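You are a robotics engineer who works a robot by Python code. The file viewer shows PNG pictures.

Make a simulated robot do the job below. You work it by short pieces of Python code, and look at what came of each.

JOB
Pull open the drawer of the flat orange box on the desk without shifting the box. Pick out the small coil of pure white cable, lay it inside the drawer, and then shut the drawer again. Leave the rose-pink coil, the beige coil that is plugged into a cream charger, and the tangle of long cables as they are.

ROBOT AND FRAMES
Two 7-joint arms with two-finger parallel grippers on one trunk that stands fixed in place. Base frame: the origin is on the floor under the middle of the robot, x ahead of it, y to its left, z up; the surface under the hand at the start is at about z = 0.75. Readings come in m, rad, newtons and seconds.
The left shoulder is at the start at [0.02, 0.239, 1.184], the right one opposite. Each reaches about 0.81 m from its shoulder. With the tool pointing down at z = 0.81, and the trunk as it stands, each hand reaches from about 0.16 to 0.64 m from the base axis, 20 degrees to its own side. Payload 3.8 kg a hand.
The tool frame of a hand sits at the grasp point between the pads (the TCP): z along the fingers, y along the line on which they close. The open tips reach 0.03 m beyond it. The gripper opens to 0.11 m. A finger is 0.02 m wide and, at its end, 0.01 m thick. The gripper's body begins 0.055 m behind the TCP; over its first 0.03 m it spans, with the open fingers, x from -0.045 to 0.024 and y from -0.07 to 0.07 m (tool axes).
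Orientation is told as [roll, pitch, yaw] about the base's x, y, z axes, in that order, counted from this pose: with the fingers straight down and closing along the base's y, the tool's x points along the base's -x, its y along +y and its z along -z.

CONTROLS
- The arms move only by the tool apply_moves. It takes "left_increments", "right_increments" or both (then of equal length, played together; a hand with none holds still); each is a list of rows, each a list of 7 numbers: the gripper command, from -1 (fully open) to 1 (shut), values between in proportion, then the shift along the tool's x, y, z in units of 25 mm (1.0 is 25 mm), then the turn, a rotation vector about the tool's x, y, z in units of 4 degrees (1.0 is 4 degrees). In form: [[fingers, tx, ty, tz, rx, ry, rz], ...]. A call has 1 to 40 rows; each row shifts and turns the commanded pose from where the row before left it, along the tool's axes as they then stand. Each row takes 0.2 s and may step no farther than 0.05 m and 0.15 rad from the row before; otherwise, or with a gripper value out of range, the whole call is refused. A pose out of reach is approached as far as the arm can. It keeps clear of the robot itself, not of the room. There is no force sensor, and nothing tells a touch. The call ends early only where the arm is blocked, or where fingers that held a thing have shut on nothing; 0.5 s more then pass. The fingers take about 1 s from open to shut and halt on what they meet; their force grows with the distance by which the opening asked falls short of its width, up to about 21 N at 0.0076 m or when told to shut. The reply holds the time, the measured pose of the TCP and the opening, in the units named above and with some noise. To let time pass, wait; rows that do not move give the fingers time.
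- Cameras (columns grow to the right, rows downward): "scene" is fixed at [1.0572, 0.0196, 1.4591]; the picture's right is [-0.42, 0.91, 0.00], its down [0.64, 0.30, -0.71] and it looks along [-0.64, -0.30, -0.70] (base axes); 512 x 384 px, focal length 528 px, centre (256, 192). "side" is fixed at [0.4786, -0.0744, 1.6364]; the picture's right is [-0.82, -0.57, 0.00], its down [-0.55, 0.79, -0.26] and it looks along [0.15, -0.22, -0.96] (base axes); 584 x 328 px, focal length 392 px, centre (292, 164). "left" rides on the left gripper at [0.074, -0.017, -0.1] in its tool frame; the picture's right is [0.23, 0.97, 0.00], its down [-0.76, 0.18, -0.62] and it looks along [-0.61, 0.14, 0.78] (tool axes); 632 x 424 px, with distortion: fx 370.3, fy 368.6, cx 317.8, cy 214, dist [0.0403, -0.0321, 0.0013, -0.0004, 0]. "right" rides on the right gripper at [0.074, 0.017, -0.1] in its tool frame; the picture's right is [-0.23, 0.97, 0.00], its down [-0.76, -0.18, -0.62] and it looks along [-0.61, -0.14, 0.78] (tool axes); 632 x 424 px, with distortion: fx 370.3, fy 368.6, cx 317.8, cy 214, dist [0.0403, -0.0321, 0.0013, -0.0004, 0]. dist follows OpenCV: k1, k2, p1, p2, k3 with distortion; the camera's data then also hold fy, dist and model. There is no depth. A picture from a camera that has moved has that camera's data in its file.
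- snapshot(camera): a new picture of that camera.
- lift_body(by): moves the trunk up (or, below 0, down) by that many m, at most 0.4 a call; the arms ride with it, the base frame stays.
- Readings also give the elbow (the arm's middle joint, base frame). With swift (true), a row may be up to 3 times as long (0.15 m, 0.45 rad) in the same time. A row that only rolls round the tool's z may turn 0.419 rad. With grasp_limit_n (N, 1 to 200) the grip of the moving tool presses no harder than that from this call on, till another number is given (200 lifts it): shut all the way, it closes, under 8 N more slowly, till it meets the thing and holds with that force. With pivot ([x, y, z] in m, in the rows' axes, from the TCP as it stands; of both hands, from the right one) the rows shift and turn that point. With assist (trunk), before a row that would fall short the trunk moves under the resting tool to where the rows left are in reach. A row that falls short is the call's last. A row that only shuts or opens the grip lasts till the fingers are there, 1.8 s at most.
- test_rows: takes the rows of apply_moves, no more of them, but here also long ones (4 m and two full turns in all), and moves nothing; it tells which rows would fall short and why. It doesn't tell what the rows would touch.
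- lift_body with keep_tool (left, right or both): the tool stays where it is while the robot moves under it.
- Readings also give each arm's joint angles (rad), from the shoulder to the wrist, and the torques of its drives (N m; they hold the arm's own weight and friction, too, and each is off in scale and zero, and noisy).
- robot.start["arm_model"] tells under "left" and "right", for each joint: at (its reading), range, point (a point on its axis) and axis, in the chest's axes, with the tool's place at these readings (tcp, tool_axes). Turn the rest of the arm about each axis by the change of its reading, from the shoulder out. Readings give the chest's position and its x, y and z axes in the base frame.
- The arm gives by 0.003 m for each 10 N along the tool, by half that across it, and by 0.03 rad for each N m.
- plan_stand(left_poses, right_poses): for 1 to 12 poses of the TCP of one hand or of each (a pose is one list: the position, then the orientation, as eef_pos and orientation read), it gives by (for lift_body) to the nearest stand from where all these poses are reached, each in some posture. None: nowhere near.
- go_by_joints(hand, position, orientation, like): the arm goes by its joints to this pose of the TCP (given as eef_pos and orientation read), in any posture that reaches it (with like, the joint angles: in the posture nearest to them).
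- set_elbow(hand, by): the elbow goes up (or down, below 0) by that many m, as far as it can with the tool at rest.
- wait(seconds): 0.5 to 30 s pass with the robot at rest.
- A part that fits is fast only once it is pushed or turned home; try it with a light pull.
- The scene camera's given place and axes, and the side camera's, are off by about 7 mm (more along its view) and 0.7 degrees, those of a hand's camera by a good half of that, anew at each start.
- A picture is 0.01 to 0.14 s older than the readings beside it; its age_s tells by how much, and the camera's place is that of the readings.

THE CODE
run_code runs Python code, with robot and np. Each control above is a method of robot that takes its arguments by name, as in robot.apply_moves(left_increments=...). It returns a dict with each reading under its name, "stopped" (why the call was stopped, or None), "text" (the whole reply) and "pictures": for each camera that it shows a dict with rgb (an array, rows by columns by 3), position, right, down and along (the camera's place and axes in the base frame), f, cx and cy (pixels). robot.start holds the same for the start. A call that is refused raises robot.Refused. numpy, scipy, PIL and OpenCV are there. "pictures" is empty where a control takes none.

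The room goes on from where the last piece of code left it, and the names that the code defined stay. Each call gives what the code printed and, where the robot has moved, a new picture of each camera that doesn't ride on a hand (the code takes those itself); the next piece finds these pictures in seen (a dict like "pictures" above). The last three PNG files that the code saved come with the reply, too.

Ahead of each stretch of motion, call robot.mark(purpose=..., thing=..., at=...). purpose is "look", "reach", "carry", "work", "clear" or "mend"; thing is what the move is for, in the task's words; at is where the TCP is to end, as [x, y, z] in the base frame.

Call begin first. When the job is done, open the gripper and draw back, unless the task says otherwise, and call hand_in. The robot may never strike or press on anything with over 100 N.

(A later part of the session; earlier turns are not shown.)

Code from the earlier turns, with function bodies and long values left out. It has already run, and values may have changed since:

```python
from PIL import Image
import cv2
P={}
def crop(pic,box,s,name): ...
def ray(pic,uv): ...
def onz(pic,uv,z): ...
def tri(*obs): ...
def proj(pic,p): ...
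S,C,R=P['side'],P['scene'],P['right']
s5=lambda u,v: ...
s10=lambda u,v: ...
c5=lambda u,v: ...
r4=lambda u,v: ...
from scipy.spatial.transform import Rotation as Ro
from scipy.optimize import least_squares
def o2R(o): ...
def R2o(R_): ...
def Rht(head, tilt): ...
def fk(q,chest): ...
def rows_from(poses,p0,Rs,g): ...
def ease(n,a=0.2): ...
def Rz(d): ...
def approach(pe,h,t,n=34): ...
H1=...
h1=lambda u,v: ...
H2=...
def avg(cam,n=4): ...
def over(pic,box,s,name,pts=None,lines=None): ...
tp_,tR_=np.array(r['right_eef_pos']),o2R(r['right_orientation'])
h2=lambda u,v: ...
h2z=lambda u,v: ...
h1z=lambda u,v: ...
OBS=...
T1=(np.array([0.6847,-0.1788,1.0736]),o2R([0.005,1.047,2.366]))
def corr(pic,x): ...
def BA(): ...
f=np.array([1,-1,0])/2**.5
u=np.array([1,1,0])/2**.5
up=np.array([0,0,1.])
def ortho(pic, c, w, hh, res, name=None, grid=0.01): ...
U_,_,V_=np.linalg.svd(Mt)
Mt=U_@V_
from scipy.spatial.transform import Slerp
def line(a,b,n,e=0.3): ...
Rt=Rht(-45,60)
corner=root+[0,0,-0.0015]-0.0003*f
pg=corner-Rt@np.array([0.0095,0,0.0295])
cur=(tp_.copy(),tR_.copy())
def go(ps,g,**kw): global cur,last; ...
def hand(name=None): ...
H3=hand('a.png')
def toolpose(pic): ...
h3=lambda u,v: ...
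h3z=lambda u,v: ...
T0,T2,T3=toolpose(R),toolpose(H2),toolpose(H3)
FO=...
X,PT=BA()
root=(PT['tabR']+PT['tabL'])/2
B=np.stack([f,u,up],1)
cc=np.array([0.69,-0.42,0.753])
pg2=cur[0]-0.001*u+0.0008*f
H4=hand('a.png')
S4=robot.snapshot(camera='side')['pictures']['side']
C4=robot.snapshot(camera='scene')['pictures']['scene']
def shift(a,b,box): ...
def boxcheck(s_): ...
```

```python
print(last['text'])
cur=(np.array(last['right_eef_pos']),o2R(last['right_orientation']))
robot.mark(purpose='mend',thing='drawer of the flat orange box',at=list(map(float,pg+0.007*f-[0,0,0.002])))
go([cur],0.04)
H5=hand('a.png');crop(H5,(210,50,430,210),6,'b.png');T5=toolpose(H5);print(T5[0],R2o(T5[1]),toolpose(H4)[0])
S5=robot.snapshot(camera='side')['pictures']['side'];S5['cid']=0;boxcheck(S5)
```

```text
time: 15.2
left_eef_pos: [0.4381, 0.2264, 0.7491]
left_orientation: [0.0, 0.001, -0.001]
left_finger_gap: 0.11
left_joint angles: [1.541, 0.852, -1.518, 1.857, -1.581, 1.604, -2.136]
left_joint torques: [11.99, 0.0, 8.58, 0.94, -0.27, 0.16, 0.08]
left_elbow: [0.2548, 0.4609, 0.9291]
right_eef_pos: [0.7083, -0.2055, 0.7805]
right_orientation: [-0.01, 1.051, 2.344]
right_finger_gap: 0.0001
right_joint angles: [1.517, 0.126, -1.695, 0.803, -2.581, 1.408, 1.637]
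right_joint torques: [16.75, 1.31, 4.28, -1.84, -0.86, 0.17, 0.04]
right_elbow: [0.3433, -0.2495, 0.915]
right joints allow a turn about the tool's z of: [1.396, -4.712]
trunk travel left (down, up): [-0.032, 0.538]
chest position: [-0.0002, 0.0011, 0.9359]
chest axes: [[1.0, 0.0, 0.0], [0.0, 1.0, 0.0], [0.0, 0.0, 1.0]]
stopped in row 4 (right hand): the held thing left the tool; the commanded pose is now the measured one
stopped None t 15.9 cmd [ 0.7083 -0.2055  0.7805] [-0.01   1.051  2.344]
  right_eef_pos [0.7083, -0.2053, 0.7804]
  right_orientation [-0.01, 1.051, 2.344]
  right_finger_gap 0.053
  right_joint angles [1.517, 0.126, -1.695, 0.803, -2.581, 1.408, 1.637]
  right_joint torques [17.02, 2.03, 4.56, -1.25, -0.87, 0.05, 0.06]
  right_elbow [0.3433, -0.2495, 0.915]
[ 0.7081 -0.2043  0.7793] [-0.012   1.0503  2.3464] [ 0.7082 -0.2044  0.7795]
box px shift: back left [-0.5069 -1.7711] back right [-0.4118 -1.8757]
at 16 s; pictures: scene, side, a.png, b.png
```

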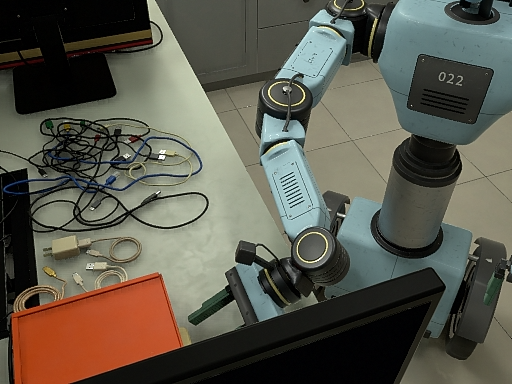

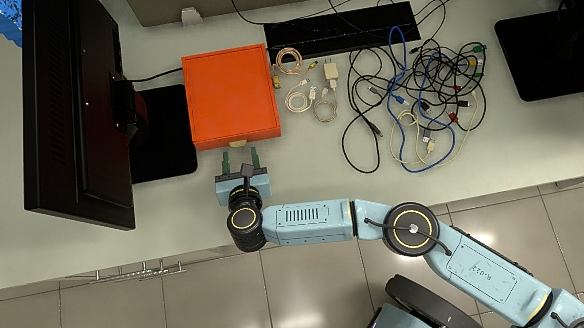

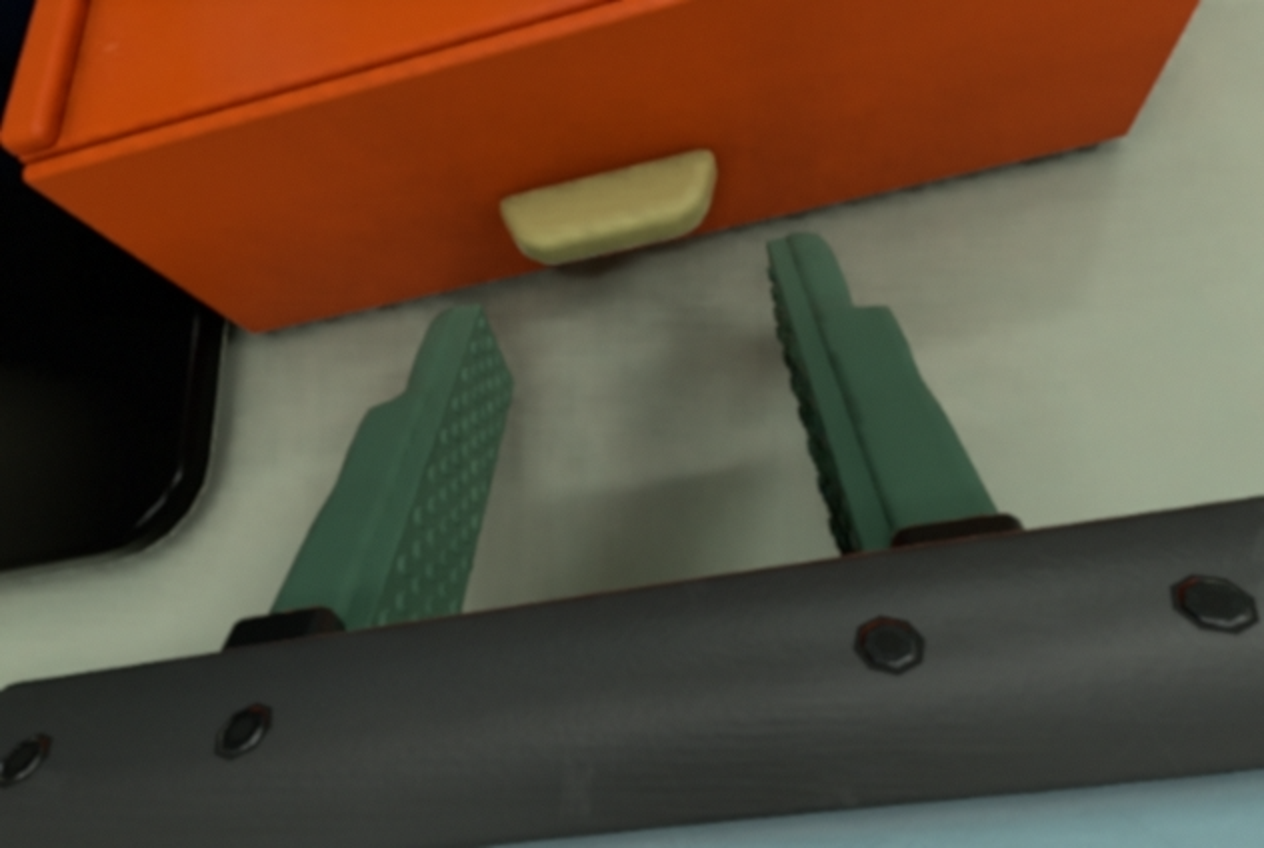

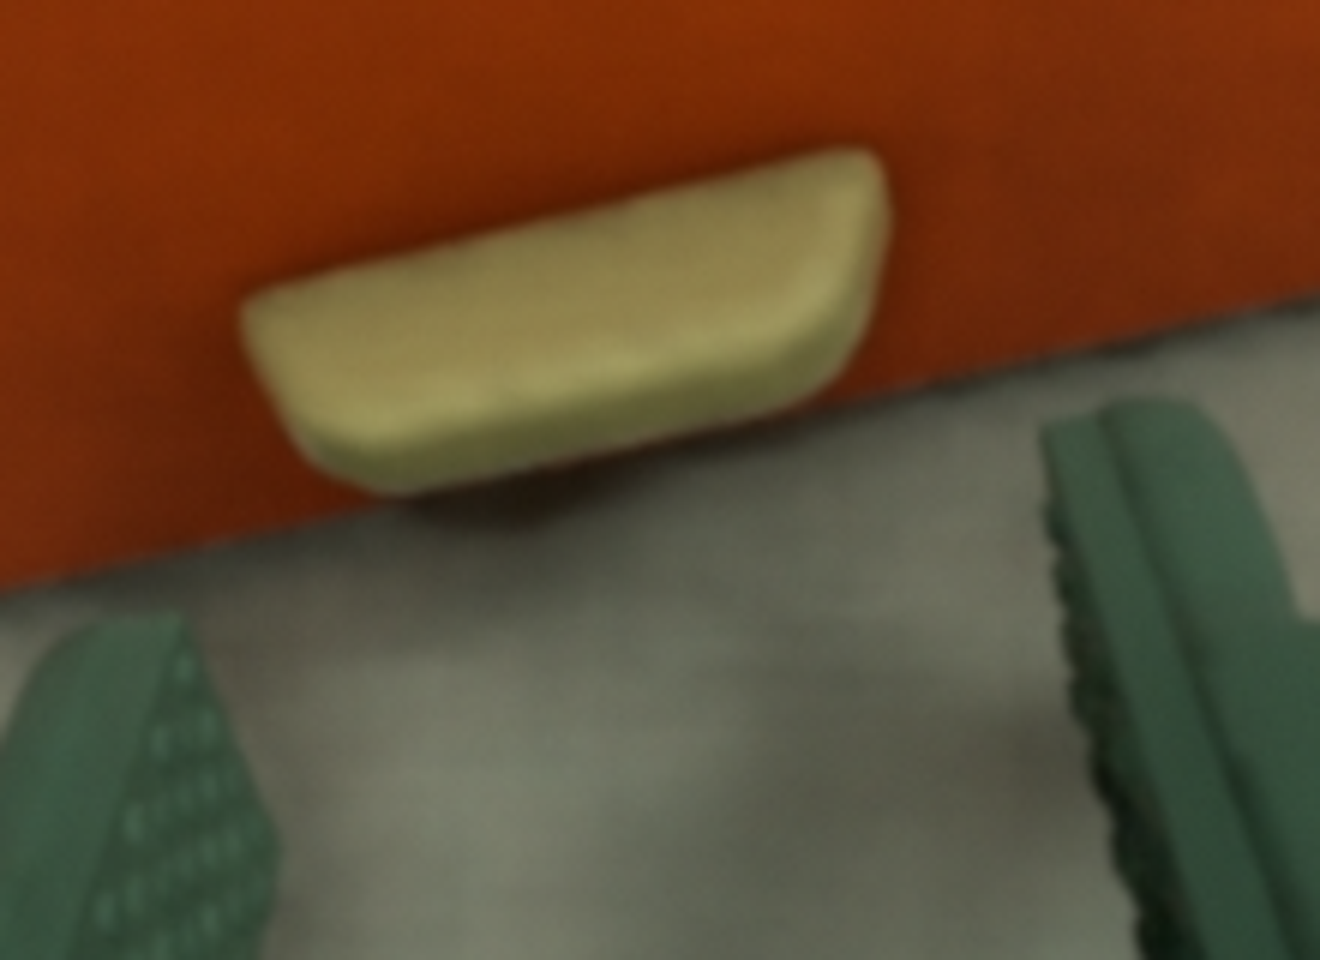

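```python
h5=lambda u,v:(H5,(u/2-.5,v/2-.5)); h5z=lambda u,v:(H5,(210+u/6-.5,50+v/6-.5))
O5=dict(frbot=h5(1126,134),flbot=h5(250,333),fltop=h5(23,176),tabR=h5z(880,144),tabL=h5z(238,303),speck3=h5(111,46))
def BA2(extra):
    names=list(OBS); hp=[R,H1,H2,H3]+[list(e.values())[0][0] for e in extra]
    nP=3*len(names); x0=np.concatenate([X[:21]]+[PT[k] for k in names]+[np.zeros(6*len(hp))])
    def cp(pic,x):
        q=corr(pic,x)
        for j,h_ in enumerate(hp):
            if h_ is pic:
                d=x[21+nP+6*j:21+nP+6*j+6];Rr=Ro.from_rotvec(d[3:]).as_matrix()
                q['position']=root+Rr@(q['position']-root)+d[:3] if j>3 else q['position']+d[:3]
                for k in ['right','down','along']: q[k]=Rr@q[k]
        return q
    sig=np.concatenate([[.001]*3+[.002]*3]*4+[[.05,.05,.001,.002,.002,.02]]*len(extra))
    def res(x):
        out=[x[:18]/np.array([.005,.005,.009,.009,.009,.009]*2+[.003,.003,.004,.005,.005,.005]),x[18:21]/[.001,.0007,.002],x[21+nP:]/sig]
        for i,k in enumerate(names):
            for pic,uv in OBS[k]+[e[k] for e in extra if k in e]: out.append((proj(cp(pic,x),x[21+3*i:24+3*i])[0]-uv)/(0.35 if pic['cid']<2 else 0.7))
        for (pic,uv),(p,Rr),sx,sy,gp in FO:
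            out.append((proj(corr(pic,x),p+Rr@np.array([sx*(.01+x[18]),sy*(gp/2+x[19]),.03+x[20]]))[0]-uv)/0.7)
        return np.concatenate(out)
    so=least_squares(res,x0,x_scale=0.01);x=so.x
    print('rms',np.sqrt(np.mean(so.fun**2)),np.abs(so.fun).max());print(x[:18].reshape(3,6),x[18:21]);D=x[21+nP:].reshape(-1,6);print(D)
    return x,{k:x[21+3*i:24+3*i] for i,k in enumerate(names)},D
FO+= [(h5z(180,612),T5,1,-1,.053),(h5z(284,856),T5,-1,-1,.053),(h5z(1040,426),T5,1,1,.053)]
X,PT,D=BA2([O5])
root=(PT['tabR']+PT['tabL'])/2
for k,v in PT.items(): print(k,v,(v-root)@B)
fc=np.array([.01+X[18],0,.03+X[20]])
print('H3 corner',(T3[0]+D[3,:3]+T3[1]@fc-root)@B)
rel5=(Ro.from_rotvec(D[4,3:]).as_matrix()@(T5[0]+T5[1]@fc-root)+D[4,:3])@B
print('H5 corner',rel5,'box shift',-D[4,:3]@B,np.degrees(-D[4,5]))
```

```text
rms 0.5474309428234538 1.6223395197138353
[[ 0.0007 -0.0006  0.     -0.0078  0.0007  0.0109]
 [ 0.0015 -0.0011  0.0032  0.0044  0.0017 -0.0028]
 [ 0.0022 -0.      0.006  -0.0022 -0.0078  0.0011]] [-0.0004  0.0005 -0.0009]
[[-0.0002  0.0002  0.0004 -0.0005 -0.0005  0.0001]
 [ 0.0007  0.0002 -0.0004  0.0007 -0.001   0.0006]
 [-0.0003 -0.0003  0.0004  0.     -0.0002 -0.0005]
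 [-0.0006  0.0009 -0.0008  0.0004  0.      0.0006]
 [-0.0026  0.0036  0.0001 -0.0001  0.0006 -0.0061]]
frtop [ 0.6713 -0.3087  0.8077] [ 0.0033 -0.1005  0.0296]
frbot [ 0.67   -0.3078  0.7516] [ 0.0018 -0.1009 -0.0265]
fltop [ 0.8099 -0.1707  0.8072] [0.0038 0.095  0.0291]
flbot [ 0.8087 -0.1702  0.7506] [ 0.0025  0.0945 -0.0275]
brtop [ 0.8222 -0.4617  0.8118] [ 0.2182 -0.102   0.0336]
bltop [ 0.963  -0.3241  0.809 ] [0.2205 0.0948 0.0309]
speck [ 0.8377 -0.2347  0.8008] [0.0687 0.0694 0.0227]
tabR [ 0.7253 -0.2498  0.7782] [-0.0002 -0.0207  0.0001]
tabL [ 0.7549 -0.2207  0.7781] [ 0.0002  0.0207 -0.0001]
bcoil [ 0.6226 -0.4255  0.7493] [ 0.0515 -0.2176 -0.0288]
usb [ 0.679  -0.4578  0.7511] [ 0.1142 -0.2006 -0.027 ]
mic [ 0.7026 -0.4708  0.7502] [ 0.1401 -0.1931 -0.0279]
gold [ 0.7153 -0.5118  0.7489] [ 0.1781 -0.2131 -0.0292]
speck2 [ 0.7893 -0.2482  0.8121] [0.044  0.0256 0.0339]
speck3 [ 0.8149 -0.1976  0.8093] [0.0263 0.0795 0.0311]
H3 corner [-0.0004  0.0018 -0.0038]
H5 corner [-0.0188  0.0002 -0.0049] box shift [ 0.0044 -0.0008 -0.0001] 0.34666125313611595
at 16 s; pictures: none, as the robot has not moved
```

```python
tgt=cur[0]+B@(np.array([0.0022,0,-0.0028])-rel5)
Rg=Rht(-44.8,60)
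go(line(cur,(tgt,Rg),5)+[(tgt,Rg)],0.04)
H6=hand('a.png');crop(H6,(210,70,430,210),6,'b.png');T6=toolpose(H6);print(T6[0],R2o(T6[1]))
print('corner by pose',(Ro.from_rotvec(D[4,3:]).as_matrix()@(T6[0]+T6[1]@fc-root)+D[4,:3])@B)
def side(): 
    s_=robot.snapshot(camera='side')['pictures']['side'];s_['cid']=0;return s_
boxcheck(side())
```

```text
stopped None t 17.2 cmd [ 0.723  -0.2205  0.7826] [0.     1.0472 2.3597]
  right_eef_pos [0.7225, -0.2197, 0.784]
  right_orientation [0.008, 1.048, 2.371]
  right_finger_gap 0.0532
  right_joint angles [1.539, 0.101, -1.758, 0.689, -2.508, 1.318, 1.59]
  right_joint torques [16.93, 1.5, 3.93, -1.88, -1.06, 0.01, 0.08]
  right_elbow [0.3461, -0.2423, 0.918]
[ 0.7219 -0.2202  0.782 ] [0.0041 1.0471 2.3668]
corner by pose [ 0.0021 -0.0013 -0.0023]
box px shift: back left [-0.9423 -2.4489] back right [-0.836  -2.6033]
at 17 s; pictures: scene, side, a.png, b.png
```

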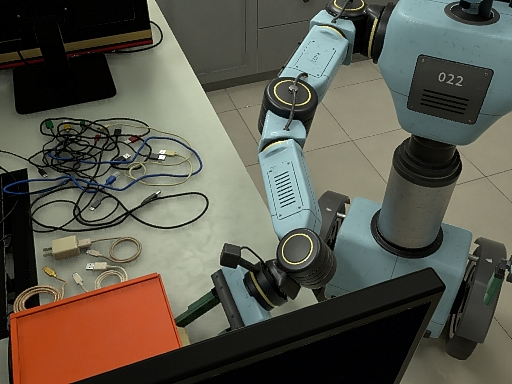

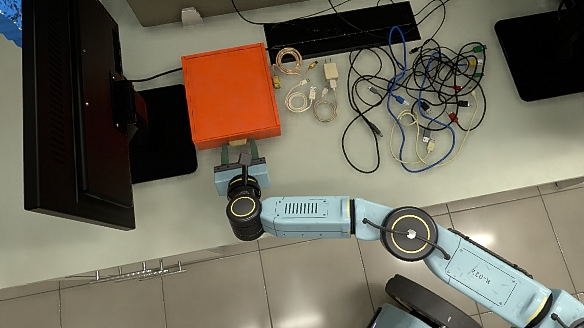

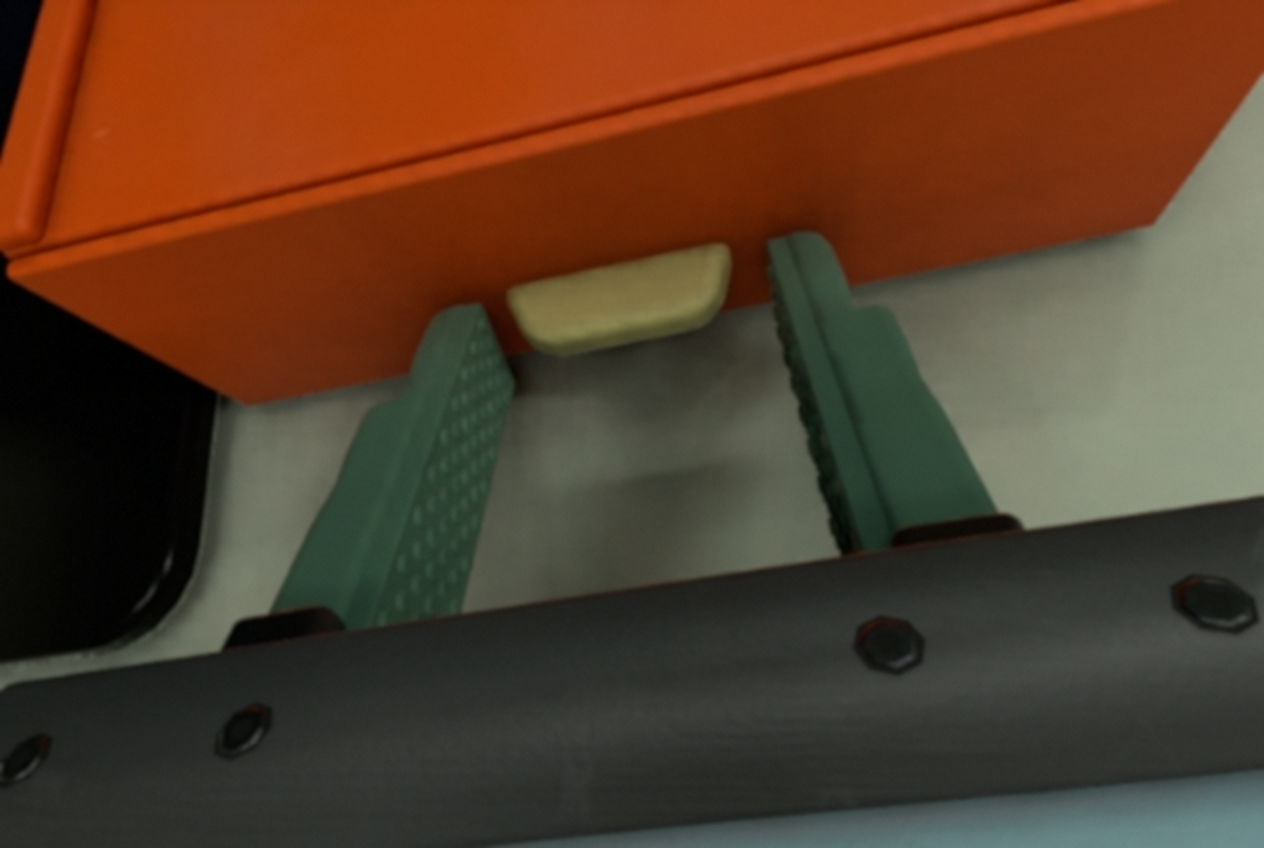

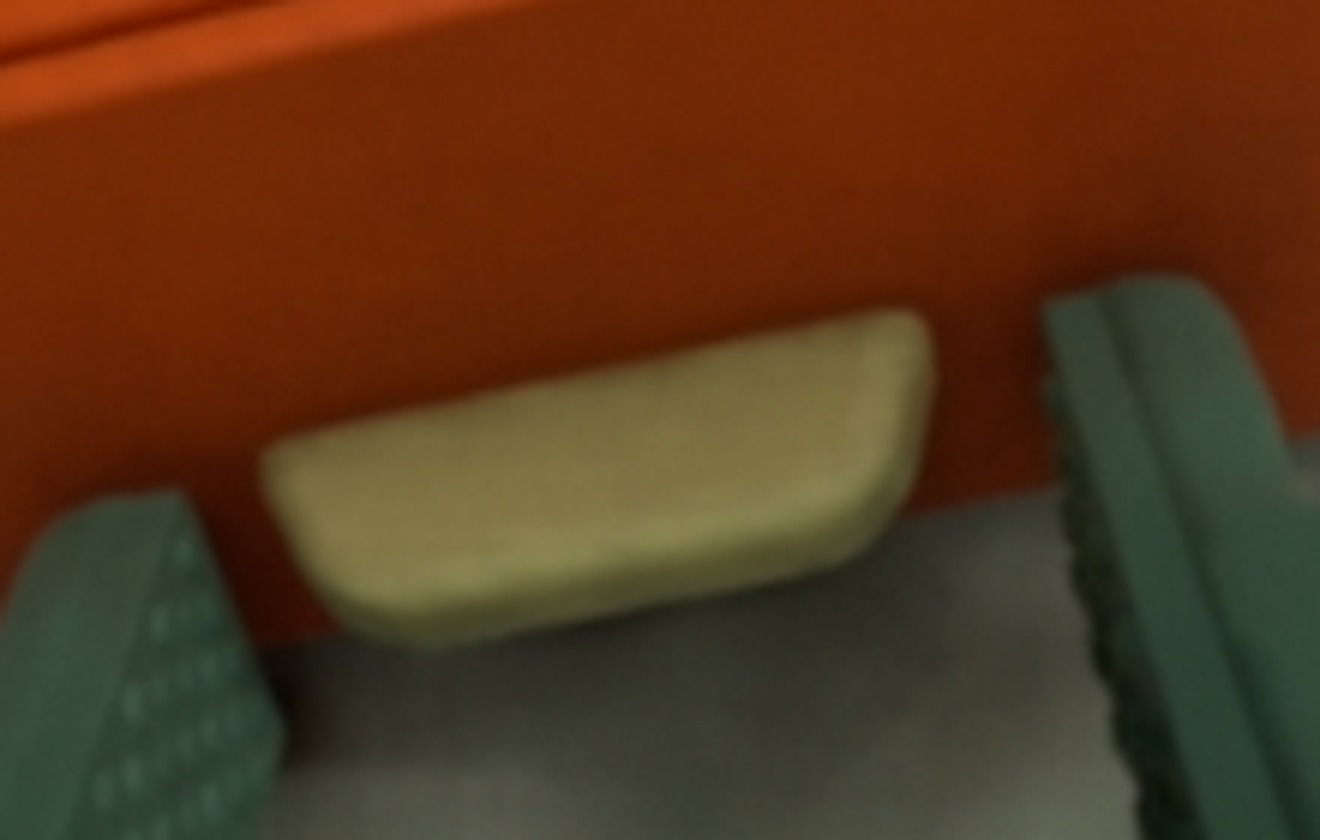

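```python
p_=cur[0]+0.0009*u-0.0002*f
robot.mark(purpose='work',thing='drawer of the flat orange box',at=list(map(float,p_-0.12*f)))
go([(p_,Rg),(p_,Rg),(p_,Rg)],[0.13,0.31,0.31])
H7=hand('a.png');crop(H7,(210,70,430,210),6,'b.png');T7=toolpose(H7);print(T7[0],R2o(T7[1]))
boxcheck(side())
```

```text
stopped None t 19.0 cmd [ 0.7235 -0.2197  0.7826] [0.     1.0472 2.3597]
  right_eef_pos [0.7236, -0.2201, 0.7826]
  right_orientation [0.008, 1.048, 2.371]
  right_finger_gap 0.0431
  right_joint angles [1.538, 0.094, -1.758, 0.677, -2.508, 1.312, 1.587]
  right_joint torques [17.02, 1.64, 4.03, -2.05, -0.85, 0.04, 0.07]
  right_elbow [0.3449, -0.2384, 0.9194]
[ 0.7232 -0.2194  0.7815] [0.0035 1.0469 2.3671]
box px shift: back left [-0.7673 -2.5229] back right [-1.0099 -2.6618]
at 19 s; pictures: scene, side, a.png, b.png
```

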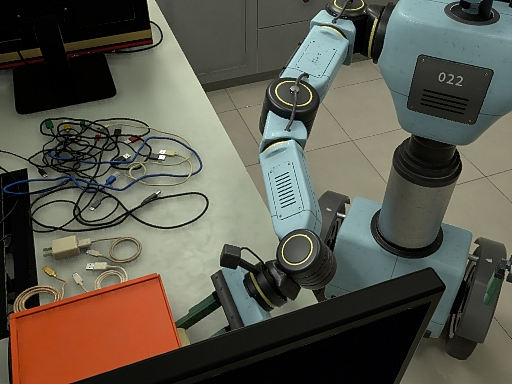

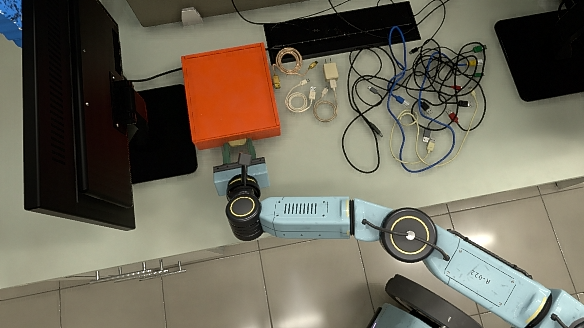

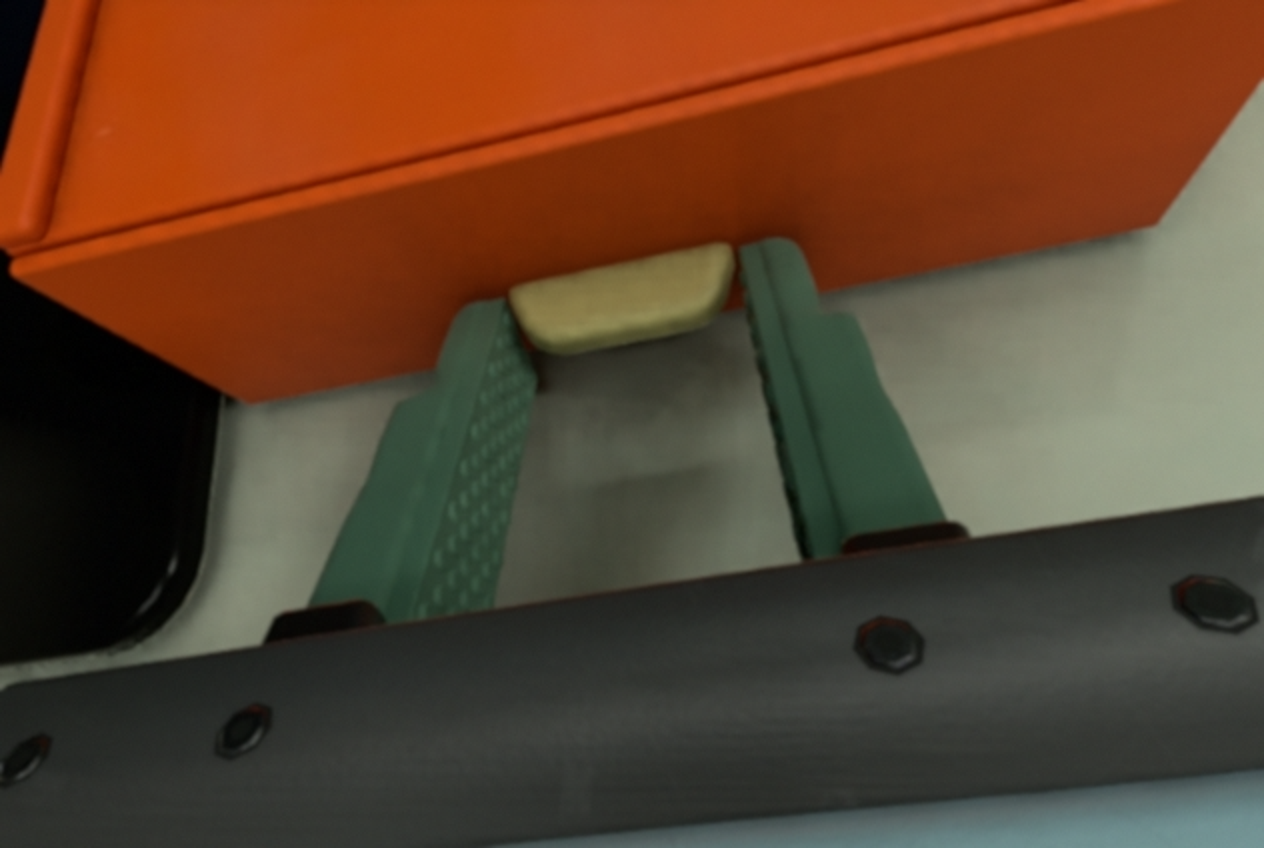

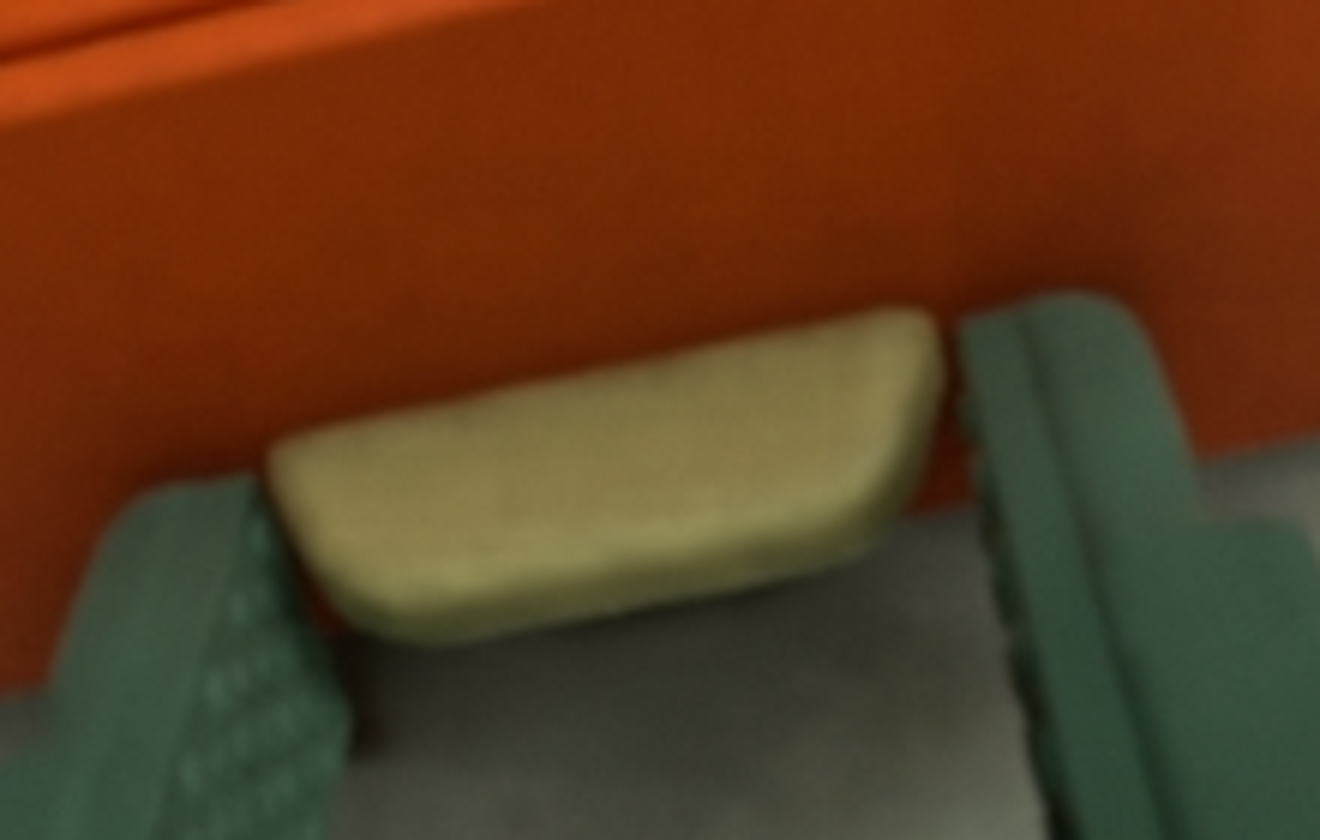

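```python
fb=np.array([np.cos(np.radians(-45)),np.sin(np.radians(-45)),0])
pshut=cur[0].copy()
go(line(cur,(pshut-0.006*fb,Rg),5),0.31)
H8=hand('a.png');crop(H8,(210,70,430,210),6,'b.png');T8=toolpose(H8);print(T8[0],R2o(T8[1]))
boxcheck(side())
```

```text
stopped None t 20.2 cmd [ 0.7193 -0.2155  0.7826] [0.     1.0472 2.3597]
  right_eef_pos [0.719, -0.2151, 0.7824]
  right_orientation [0.008, 1.048, 2.373]
  right_finger_gap 0.0431
  right_joint angles [1.541, 0.106, -1.759, 0.721, -2.512, 1.339, 1.606]
  right_joint torques [17.55, 2.73, 3.83, -1.95, -0.81, 0.15, 0.06]
  right_elbow [0.3409, -0.2464, 0.9177]
[ 0.7195 -0.2137  0.7817] [0.0051 1.0487 2.3708]
box px shift: back left [-0.7637 -2.4966] back right [-0.9254 -2.5413]
at 20 s; pictures: scene, side, a.png, b.png
```

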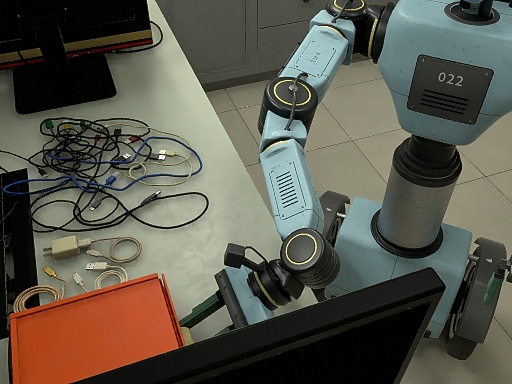

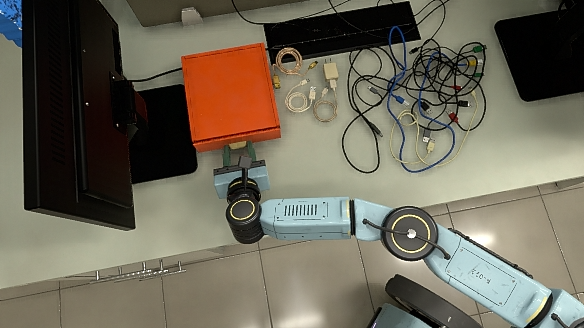

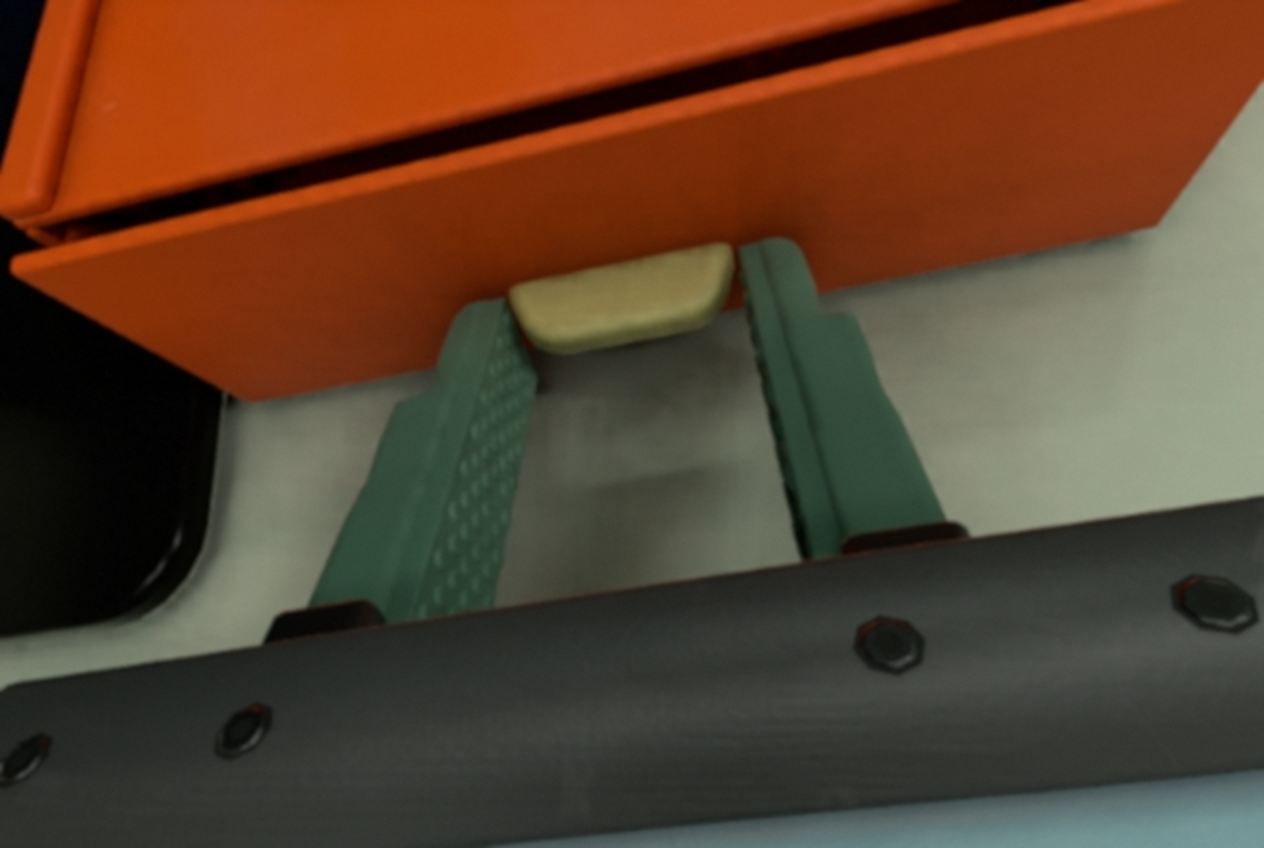

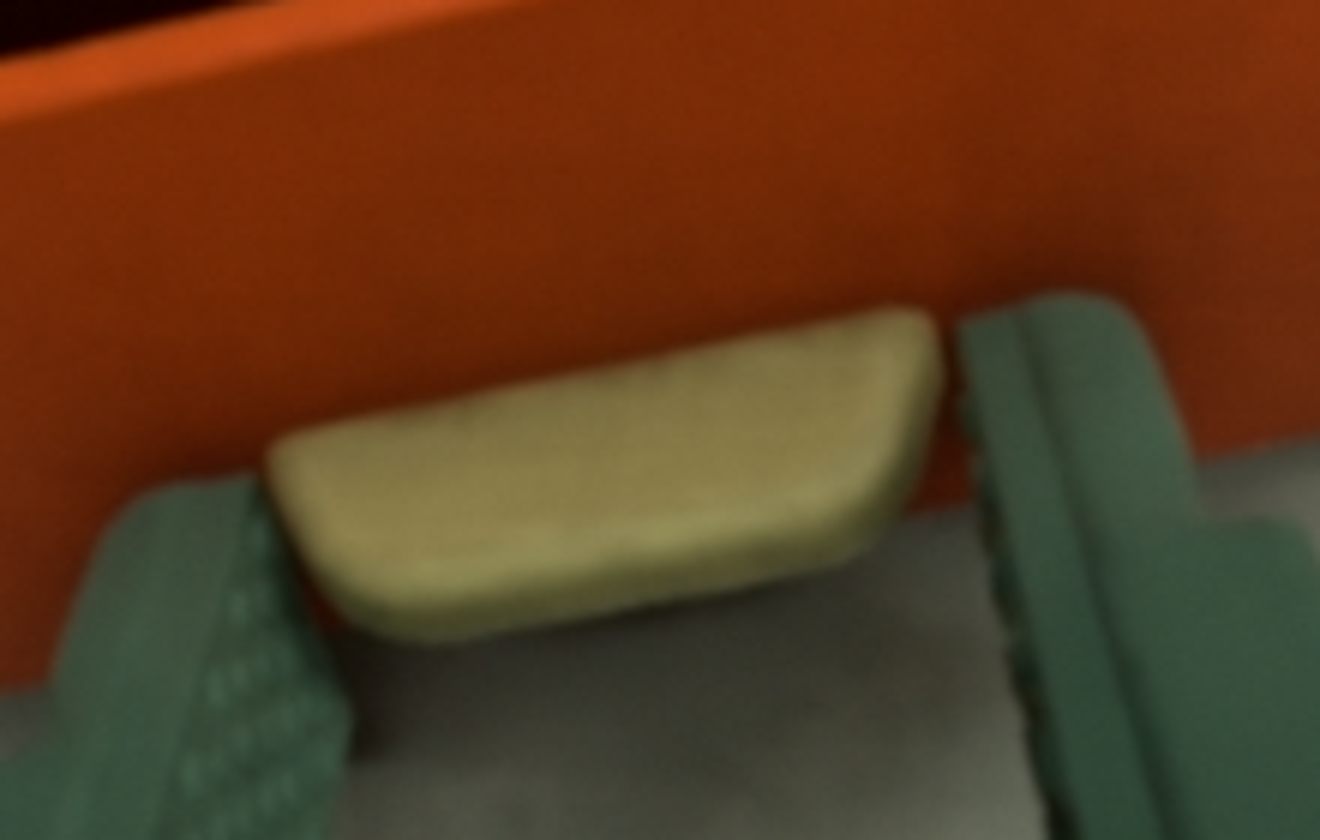

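```python
go(line(cur,(pshut-0.115*fb,Rg),18,0.2),0.31)
H9=hand('a.png');T9=toolpose(H9);print(T9[0],R2o(T9[1]))
S9=side();boxcheck(S9);crop(S9,(160,30,400,220),5,'b.png')
```

```text
stopped None t 24.1 cmd [ 0.6422 -0.1384  0.7826] [0.     1.0472 2.3597]
  right_eef_pos [0.6412, -0.1378, 0.7839]
  right_orientation [0.006, 1.051, 2.37]
  right_finger_gap 0.0414
  right_joint angles [1.593, 0.129, -1.813, 1.154, -2.466, 1.649, 1.857]
  right_joint torques [14.56, 2.07, 5.01, -1.76, -0.3, 0.23, 0.1]
  right_elbow [0.3442, -0.2537, 0.9372]
[ 0.6407 -0.1359  0.7822] [0.0049 1.0506 2.3702]
box px shift: back left [-0.7601 -1.7804] back right [-0.7046 -1.8929]
at 24 s; pictures: scene, side, a.png, b.png
```

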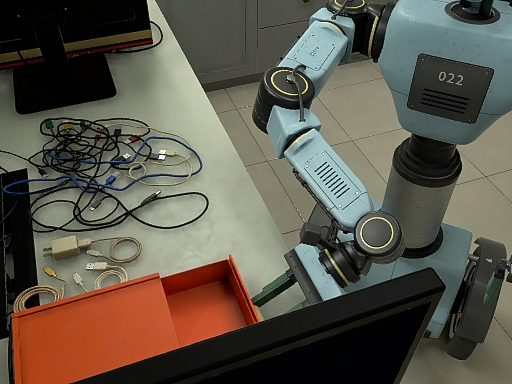

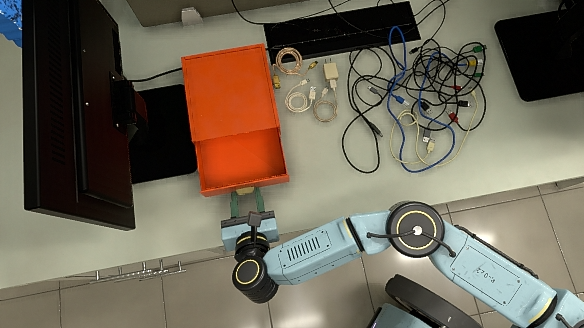

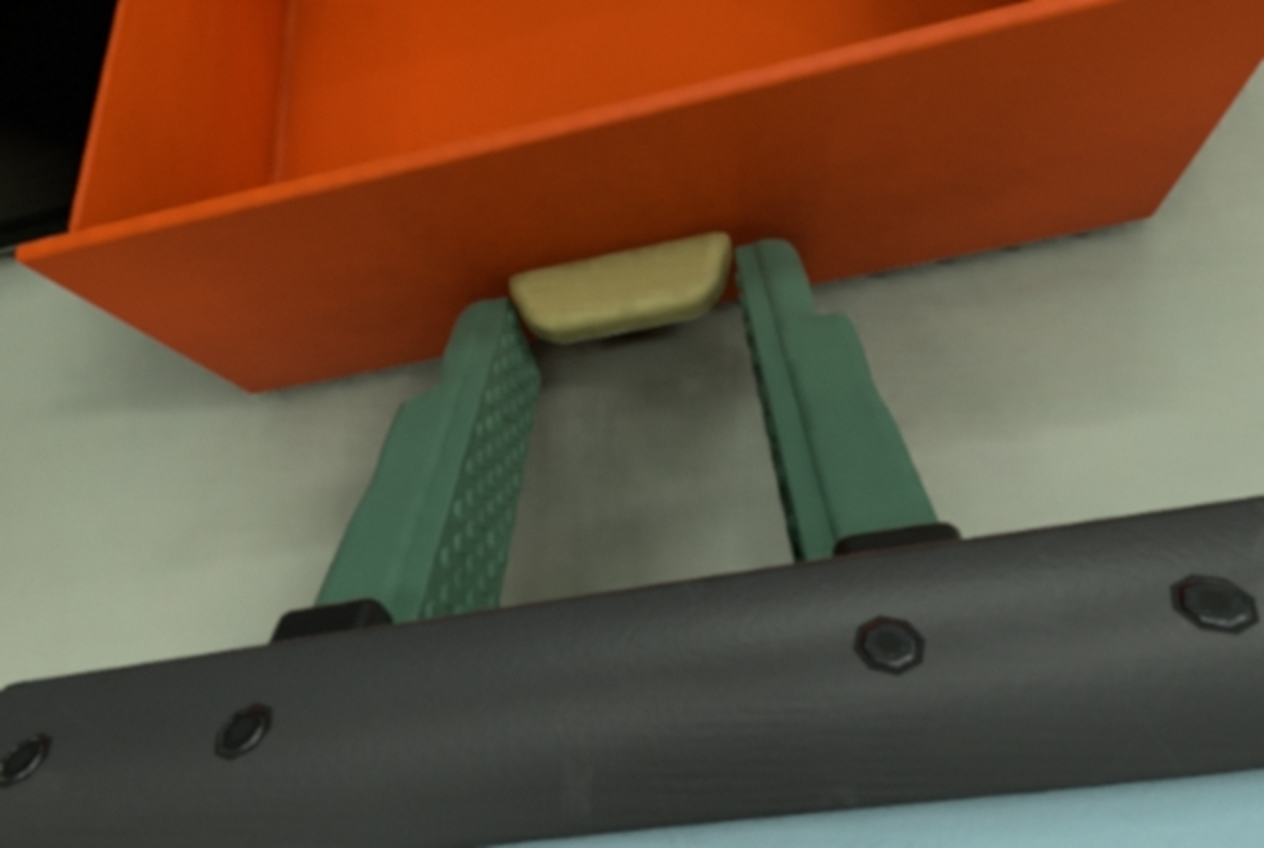

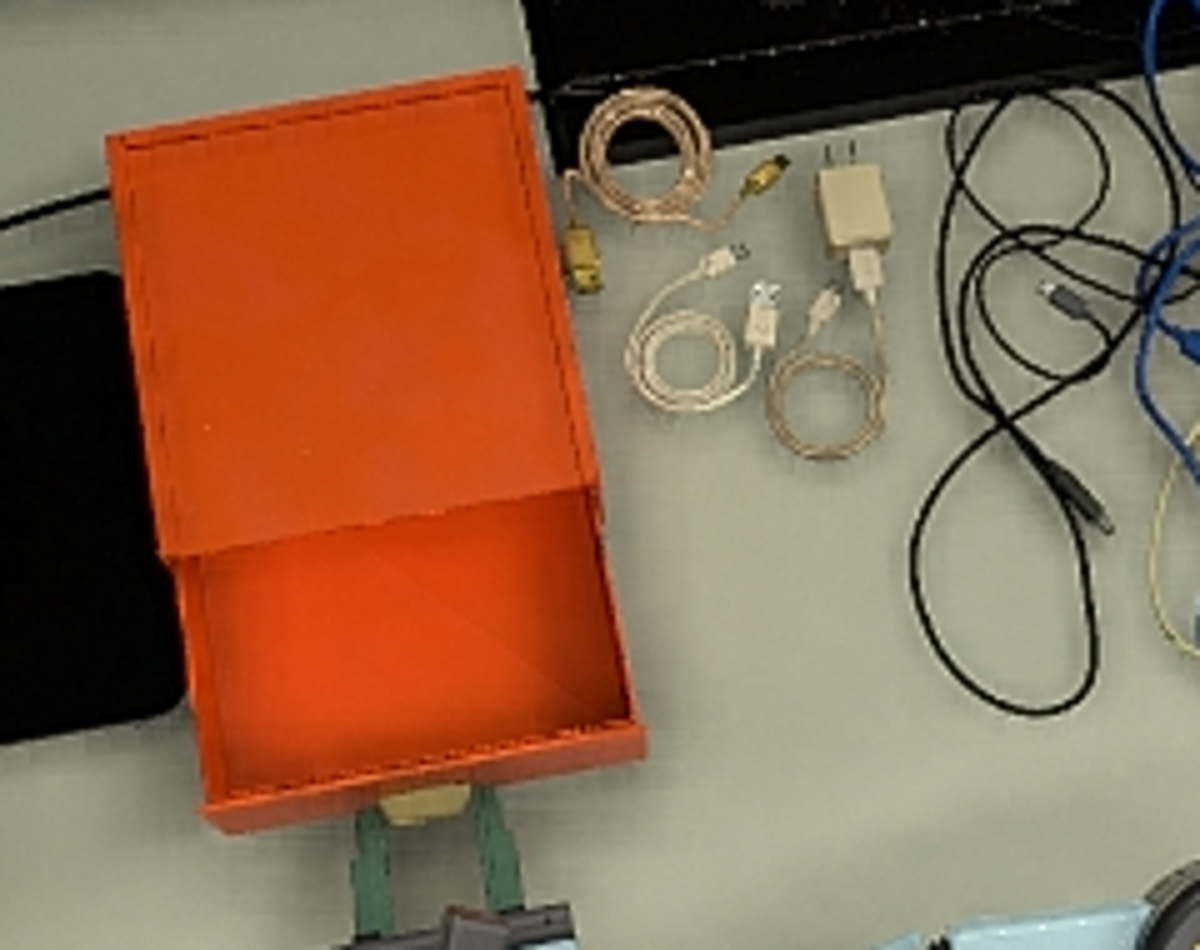

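```python
from scipy.interpolate import CubicSpline
def curve(pts,Ra,Rb,n,e=0.25,r0=0.0,r1=1.0):
    pts=np.array(pts);d=np.r_[0,np.cumsum(np.linalg.norm(np.diff(pts,axis=0),axis=1))];d/=d[-1]
    cs=CubicSpline(d,pts,bc_type='natural');sl=Slerp([0,1],Ro.from_matrix([Ra,Rb]));out=[]
    for s in ease(n,e):
        w=np.clip((s-r0)/(r1-r0),0,1);w=0.5*w+0.5*w*w*(3-2*w)
        out.append((cs(min(s,1)),sl(w).as_matrix()))
    return out
S9c=corr(S9,X)
for n_,(a,b,z) in dict(dFL=(200,810,.8077),dFR=(644,724,.8077),bFL=(160,560,.812),bFR=(597,484,.812),sideR=(628,718,.803),sideL=(210,800,.803)).items():
    p_=onz(S9c,(160+a/5-.5,30+b/5-.5),z);print(n_,p_,(p_-root)@B)
def clear(ps,gaps):
    # distance of hand points to box + open drawer
    lo=np.array([-0.108,-0.102,-0.04]);hi=np.array([0.226,0.098,0.034]);out=[]
    for (p,Rr),gp in zip(ps,np.broadcast_to(gaps,len(ps))):
        Q=[[x,s*(gp/2+t_),z] for x in(-.01,.01) for s in(-1,1) for z,tt in[(.03,.01),(.005,.018),(-.02,.02),(-.05,.022)] for t_ in(0,tt)]
        Q+=[[x,y,z] for x in np.linspace(-.045,.024,5) for y in np.linspace(-.065,.065,5) for z in(-.055,-.085)]
        W=(p+np.array(Q)@Rr.T-root)@B
        out.append(np.linalg.norm(np.maximum(0,np.maximum(lo-W,W-hi)),axis=1).min())
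    return np.array(out)
wc=np.array([0.6883,-0.4052,0.747])
Rc=Rht(-14,21);rad=np.array([np.cos(np.radians(76)),np.sin(np.radians(76)),0])
pc=wc+0.0195*rad+[0,0,0.0045]-0.03*Rc[:,2];print('grasp',pc)
hov=pc-0.055*Rc[:,2]
p0=cur[0]
ps=curve([p0,p0-0.016*f+0.03*up,p0-0.012*f+0.078*up-0.012*u,[0.632,-0.25,0.895],[0.645,-0.35,0.873],hov],cur[1],Rc,22,0.25,0.08,0.95)
gp=np.interp(np.arange(22),[0,7,17,21],[.055,.055,.029,.029])
print(clear(ps,gp),clear([(pc,Rc)],.029))
print(robot.test_rows(right_increments=rows_from(ps+[(pc,Rc)],*cur,0))['text'])
if clear(ps,gp)[5:].min()>0.009:
    robot.mark(purpose='clear',thing='drawer of the flat orange box',at=list(map(float,p0)))
    go([cur],0.0)
    robot.mark(purpose='reach',thing='small coil of pure white cable',at=list(map(float,pc)))
    go(ps,1-gp/0.055)
    H10=hand('a.png');T10=toolpose(H10);print(T10[0],R2o(T10[1]))
```

```text
dFL [ 0.734  -0.0948  0.8077] [-0.1036  0.095   0.0296]
dFR [ 0.5972 -0.2333  0.8077] [-0.1024 -0.0996  0.0296]
bFL [ 0.8161 -0.174   0.812 ] [0.0105 0.097  0.0339]
bFR [ 0.6761 -0.3118  0.812 ] [ 0.0089 -0.0994  0.0339]
sideR [ 0.6052 -0.2325  0.803 ] [-0.0973 -0.0934  0.0249]
sideL [ 0.7345 -0.1009  0.803 ] [-0.0989  0.0911  0.0249]
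grasp [ 0.6826 -0.3837  0.7795]
[0.     0.003  0.0082 0.0138 0.0186 0.0274 0.0344 0.0422 0.047  0.0505
 0.0517 0.0516 0.0508 0.0488 0.0447 0.0402 0.0355 0.0288 0.0233 0.022
 0.0223 0.0224] [0.01]
every row is in reach
stopped None t 24.7 cmd [ 0.6422 -0.1384  0.7826] [0.     1.0472 2.3597]
  right_eef_pos [0.6412, -0.1372, 0.7815]
  right_orientation [-0.001, 1.043, 2.363]
  right_finger_gap 0.0555
  right_joint angles [1.592, 0.133, -1.81, 1.154, -2.463, 1.646, 1.857]
  right_joint torques [15.43, 2.41, 6.04, -2.14, -0.79, 0.22, 0.07]
  right_elbow [0.3404, -0.2521, 0.9377]
stopped None t 29.7 cmd [ 0.6635 -0.3789  0.8309] [0.     0.3665 2.8972]
  right_eef_pos [0.663, -0.378, 0.8328]
  right_orientation [0.002, 0.361, 2.9]
  right_finger_gap 0.0289
  right_joint angles [1.66, 0.583, -1.47, 0.784, -1.78, 1.401, 0.442]
  right_joint torques [15.83, 0.45, 5.28, -0.7, -0.01, -0.34, -0.01]
  right_elbow [0.3043, -0.3917, 0.9655]
[ 0.6631 -0.3782  0.8326] [0.0006 0.3639 2.9005]
at 30 s; pictures: scene, side, a.png
```

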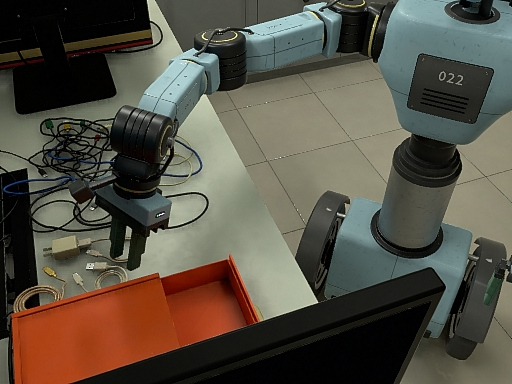

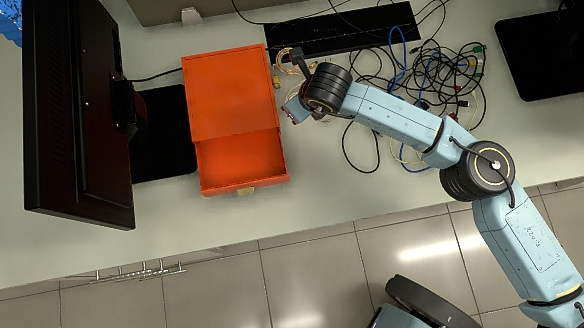

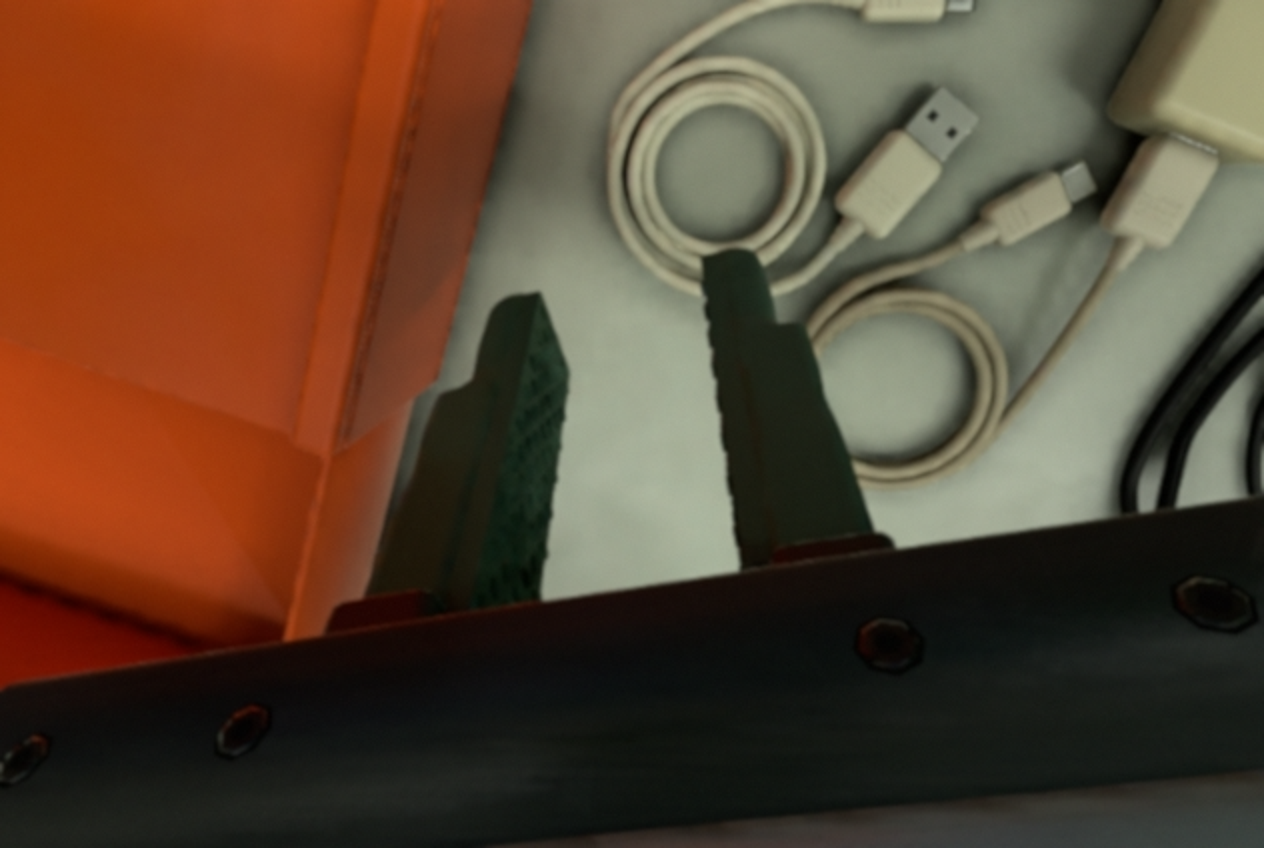

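```python
def avgpic(cam,cid,n=6):
    ps_=[robot.snapshot(camera=cam)['pictures'][cam] for _ in range(n)];p=dict(ps_[0])
    p['rgb']=np.mean([q['rgb'] for q in ps_],0).round().astype(np.uint8);p['cid']=cid;return p
H10=avgpic('right',2)
crop(H10,(285,0,565,180),5,'a.png')
crop(C,(60,225,160,300),13,'b.png')
crop(H1,(450,95,590,200),9,'c.png')
```

```text
at 30 s; pictures: a.png, b.png, c.png
```

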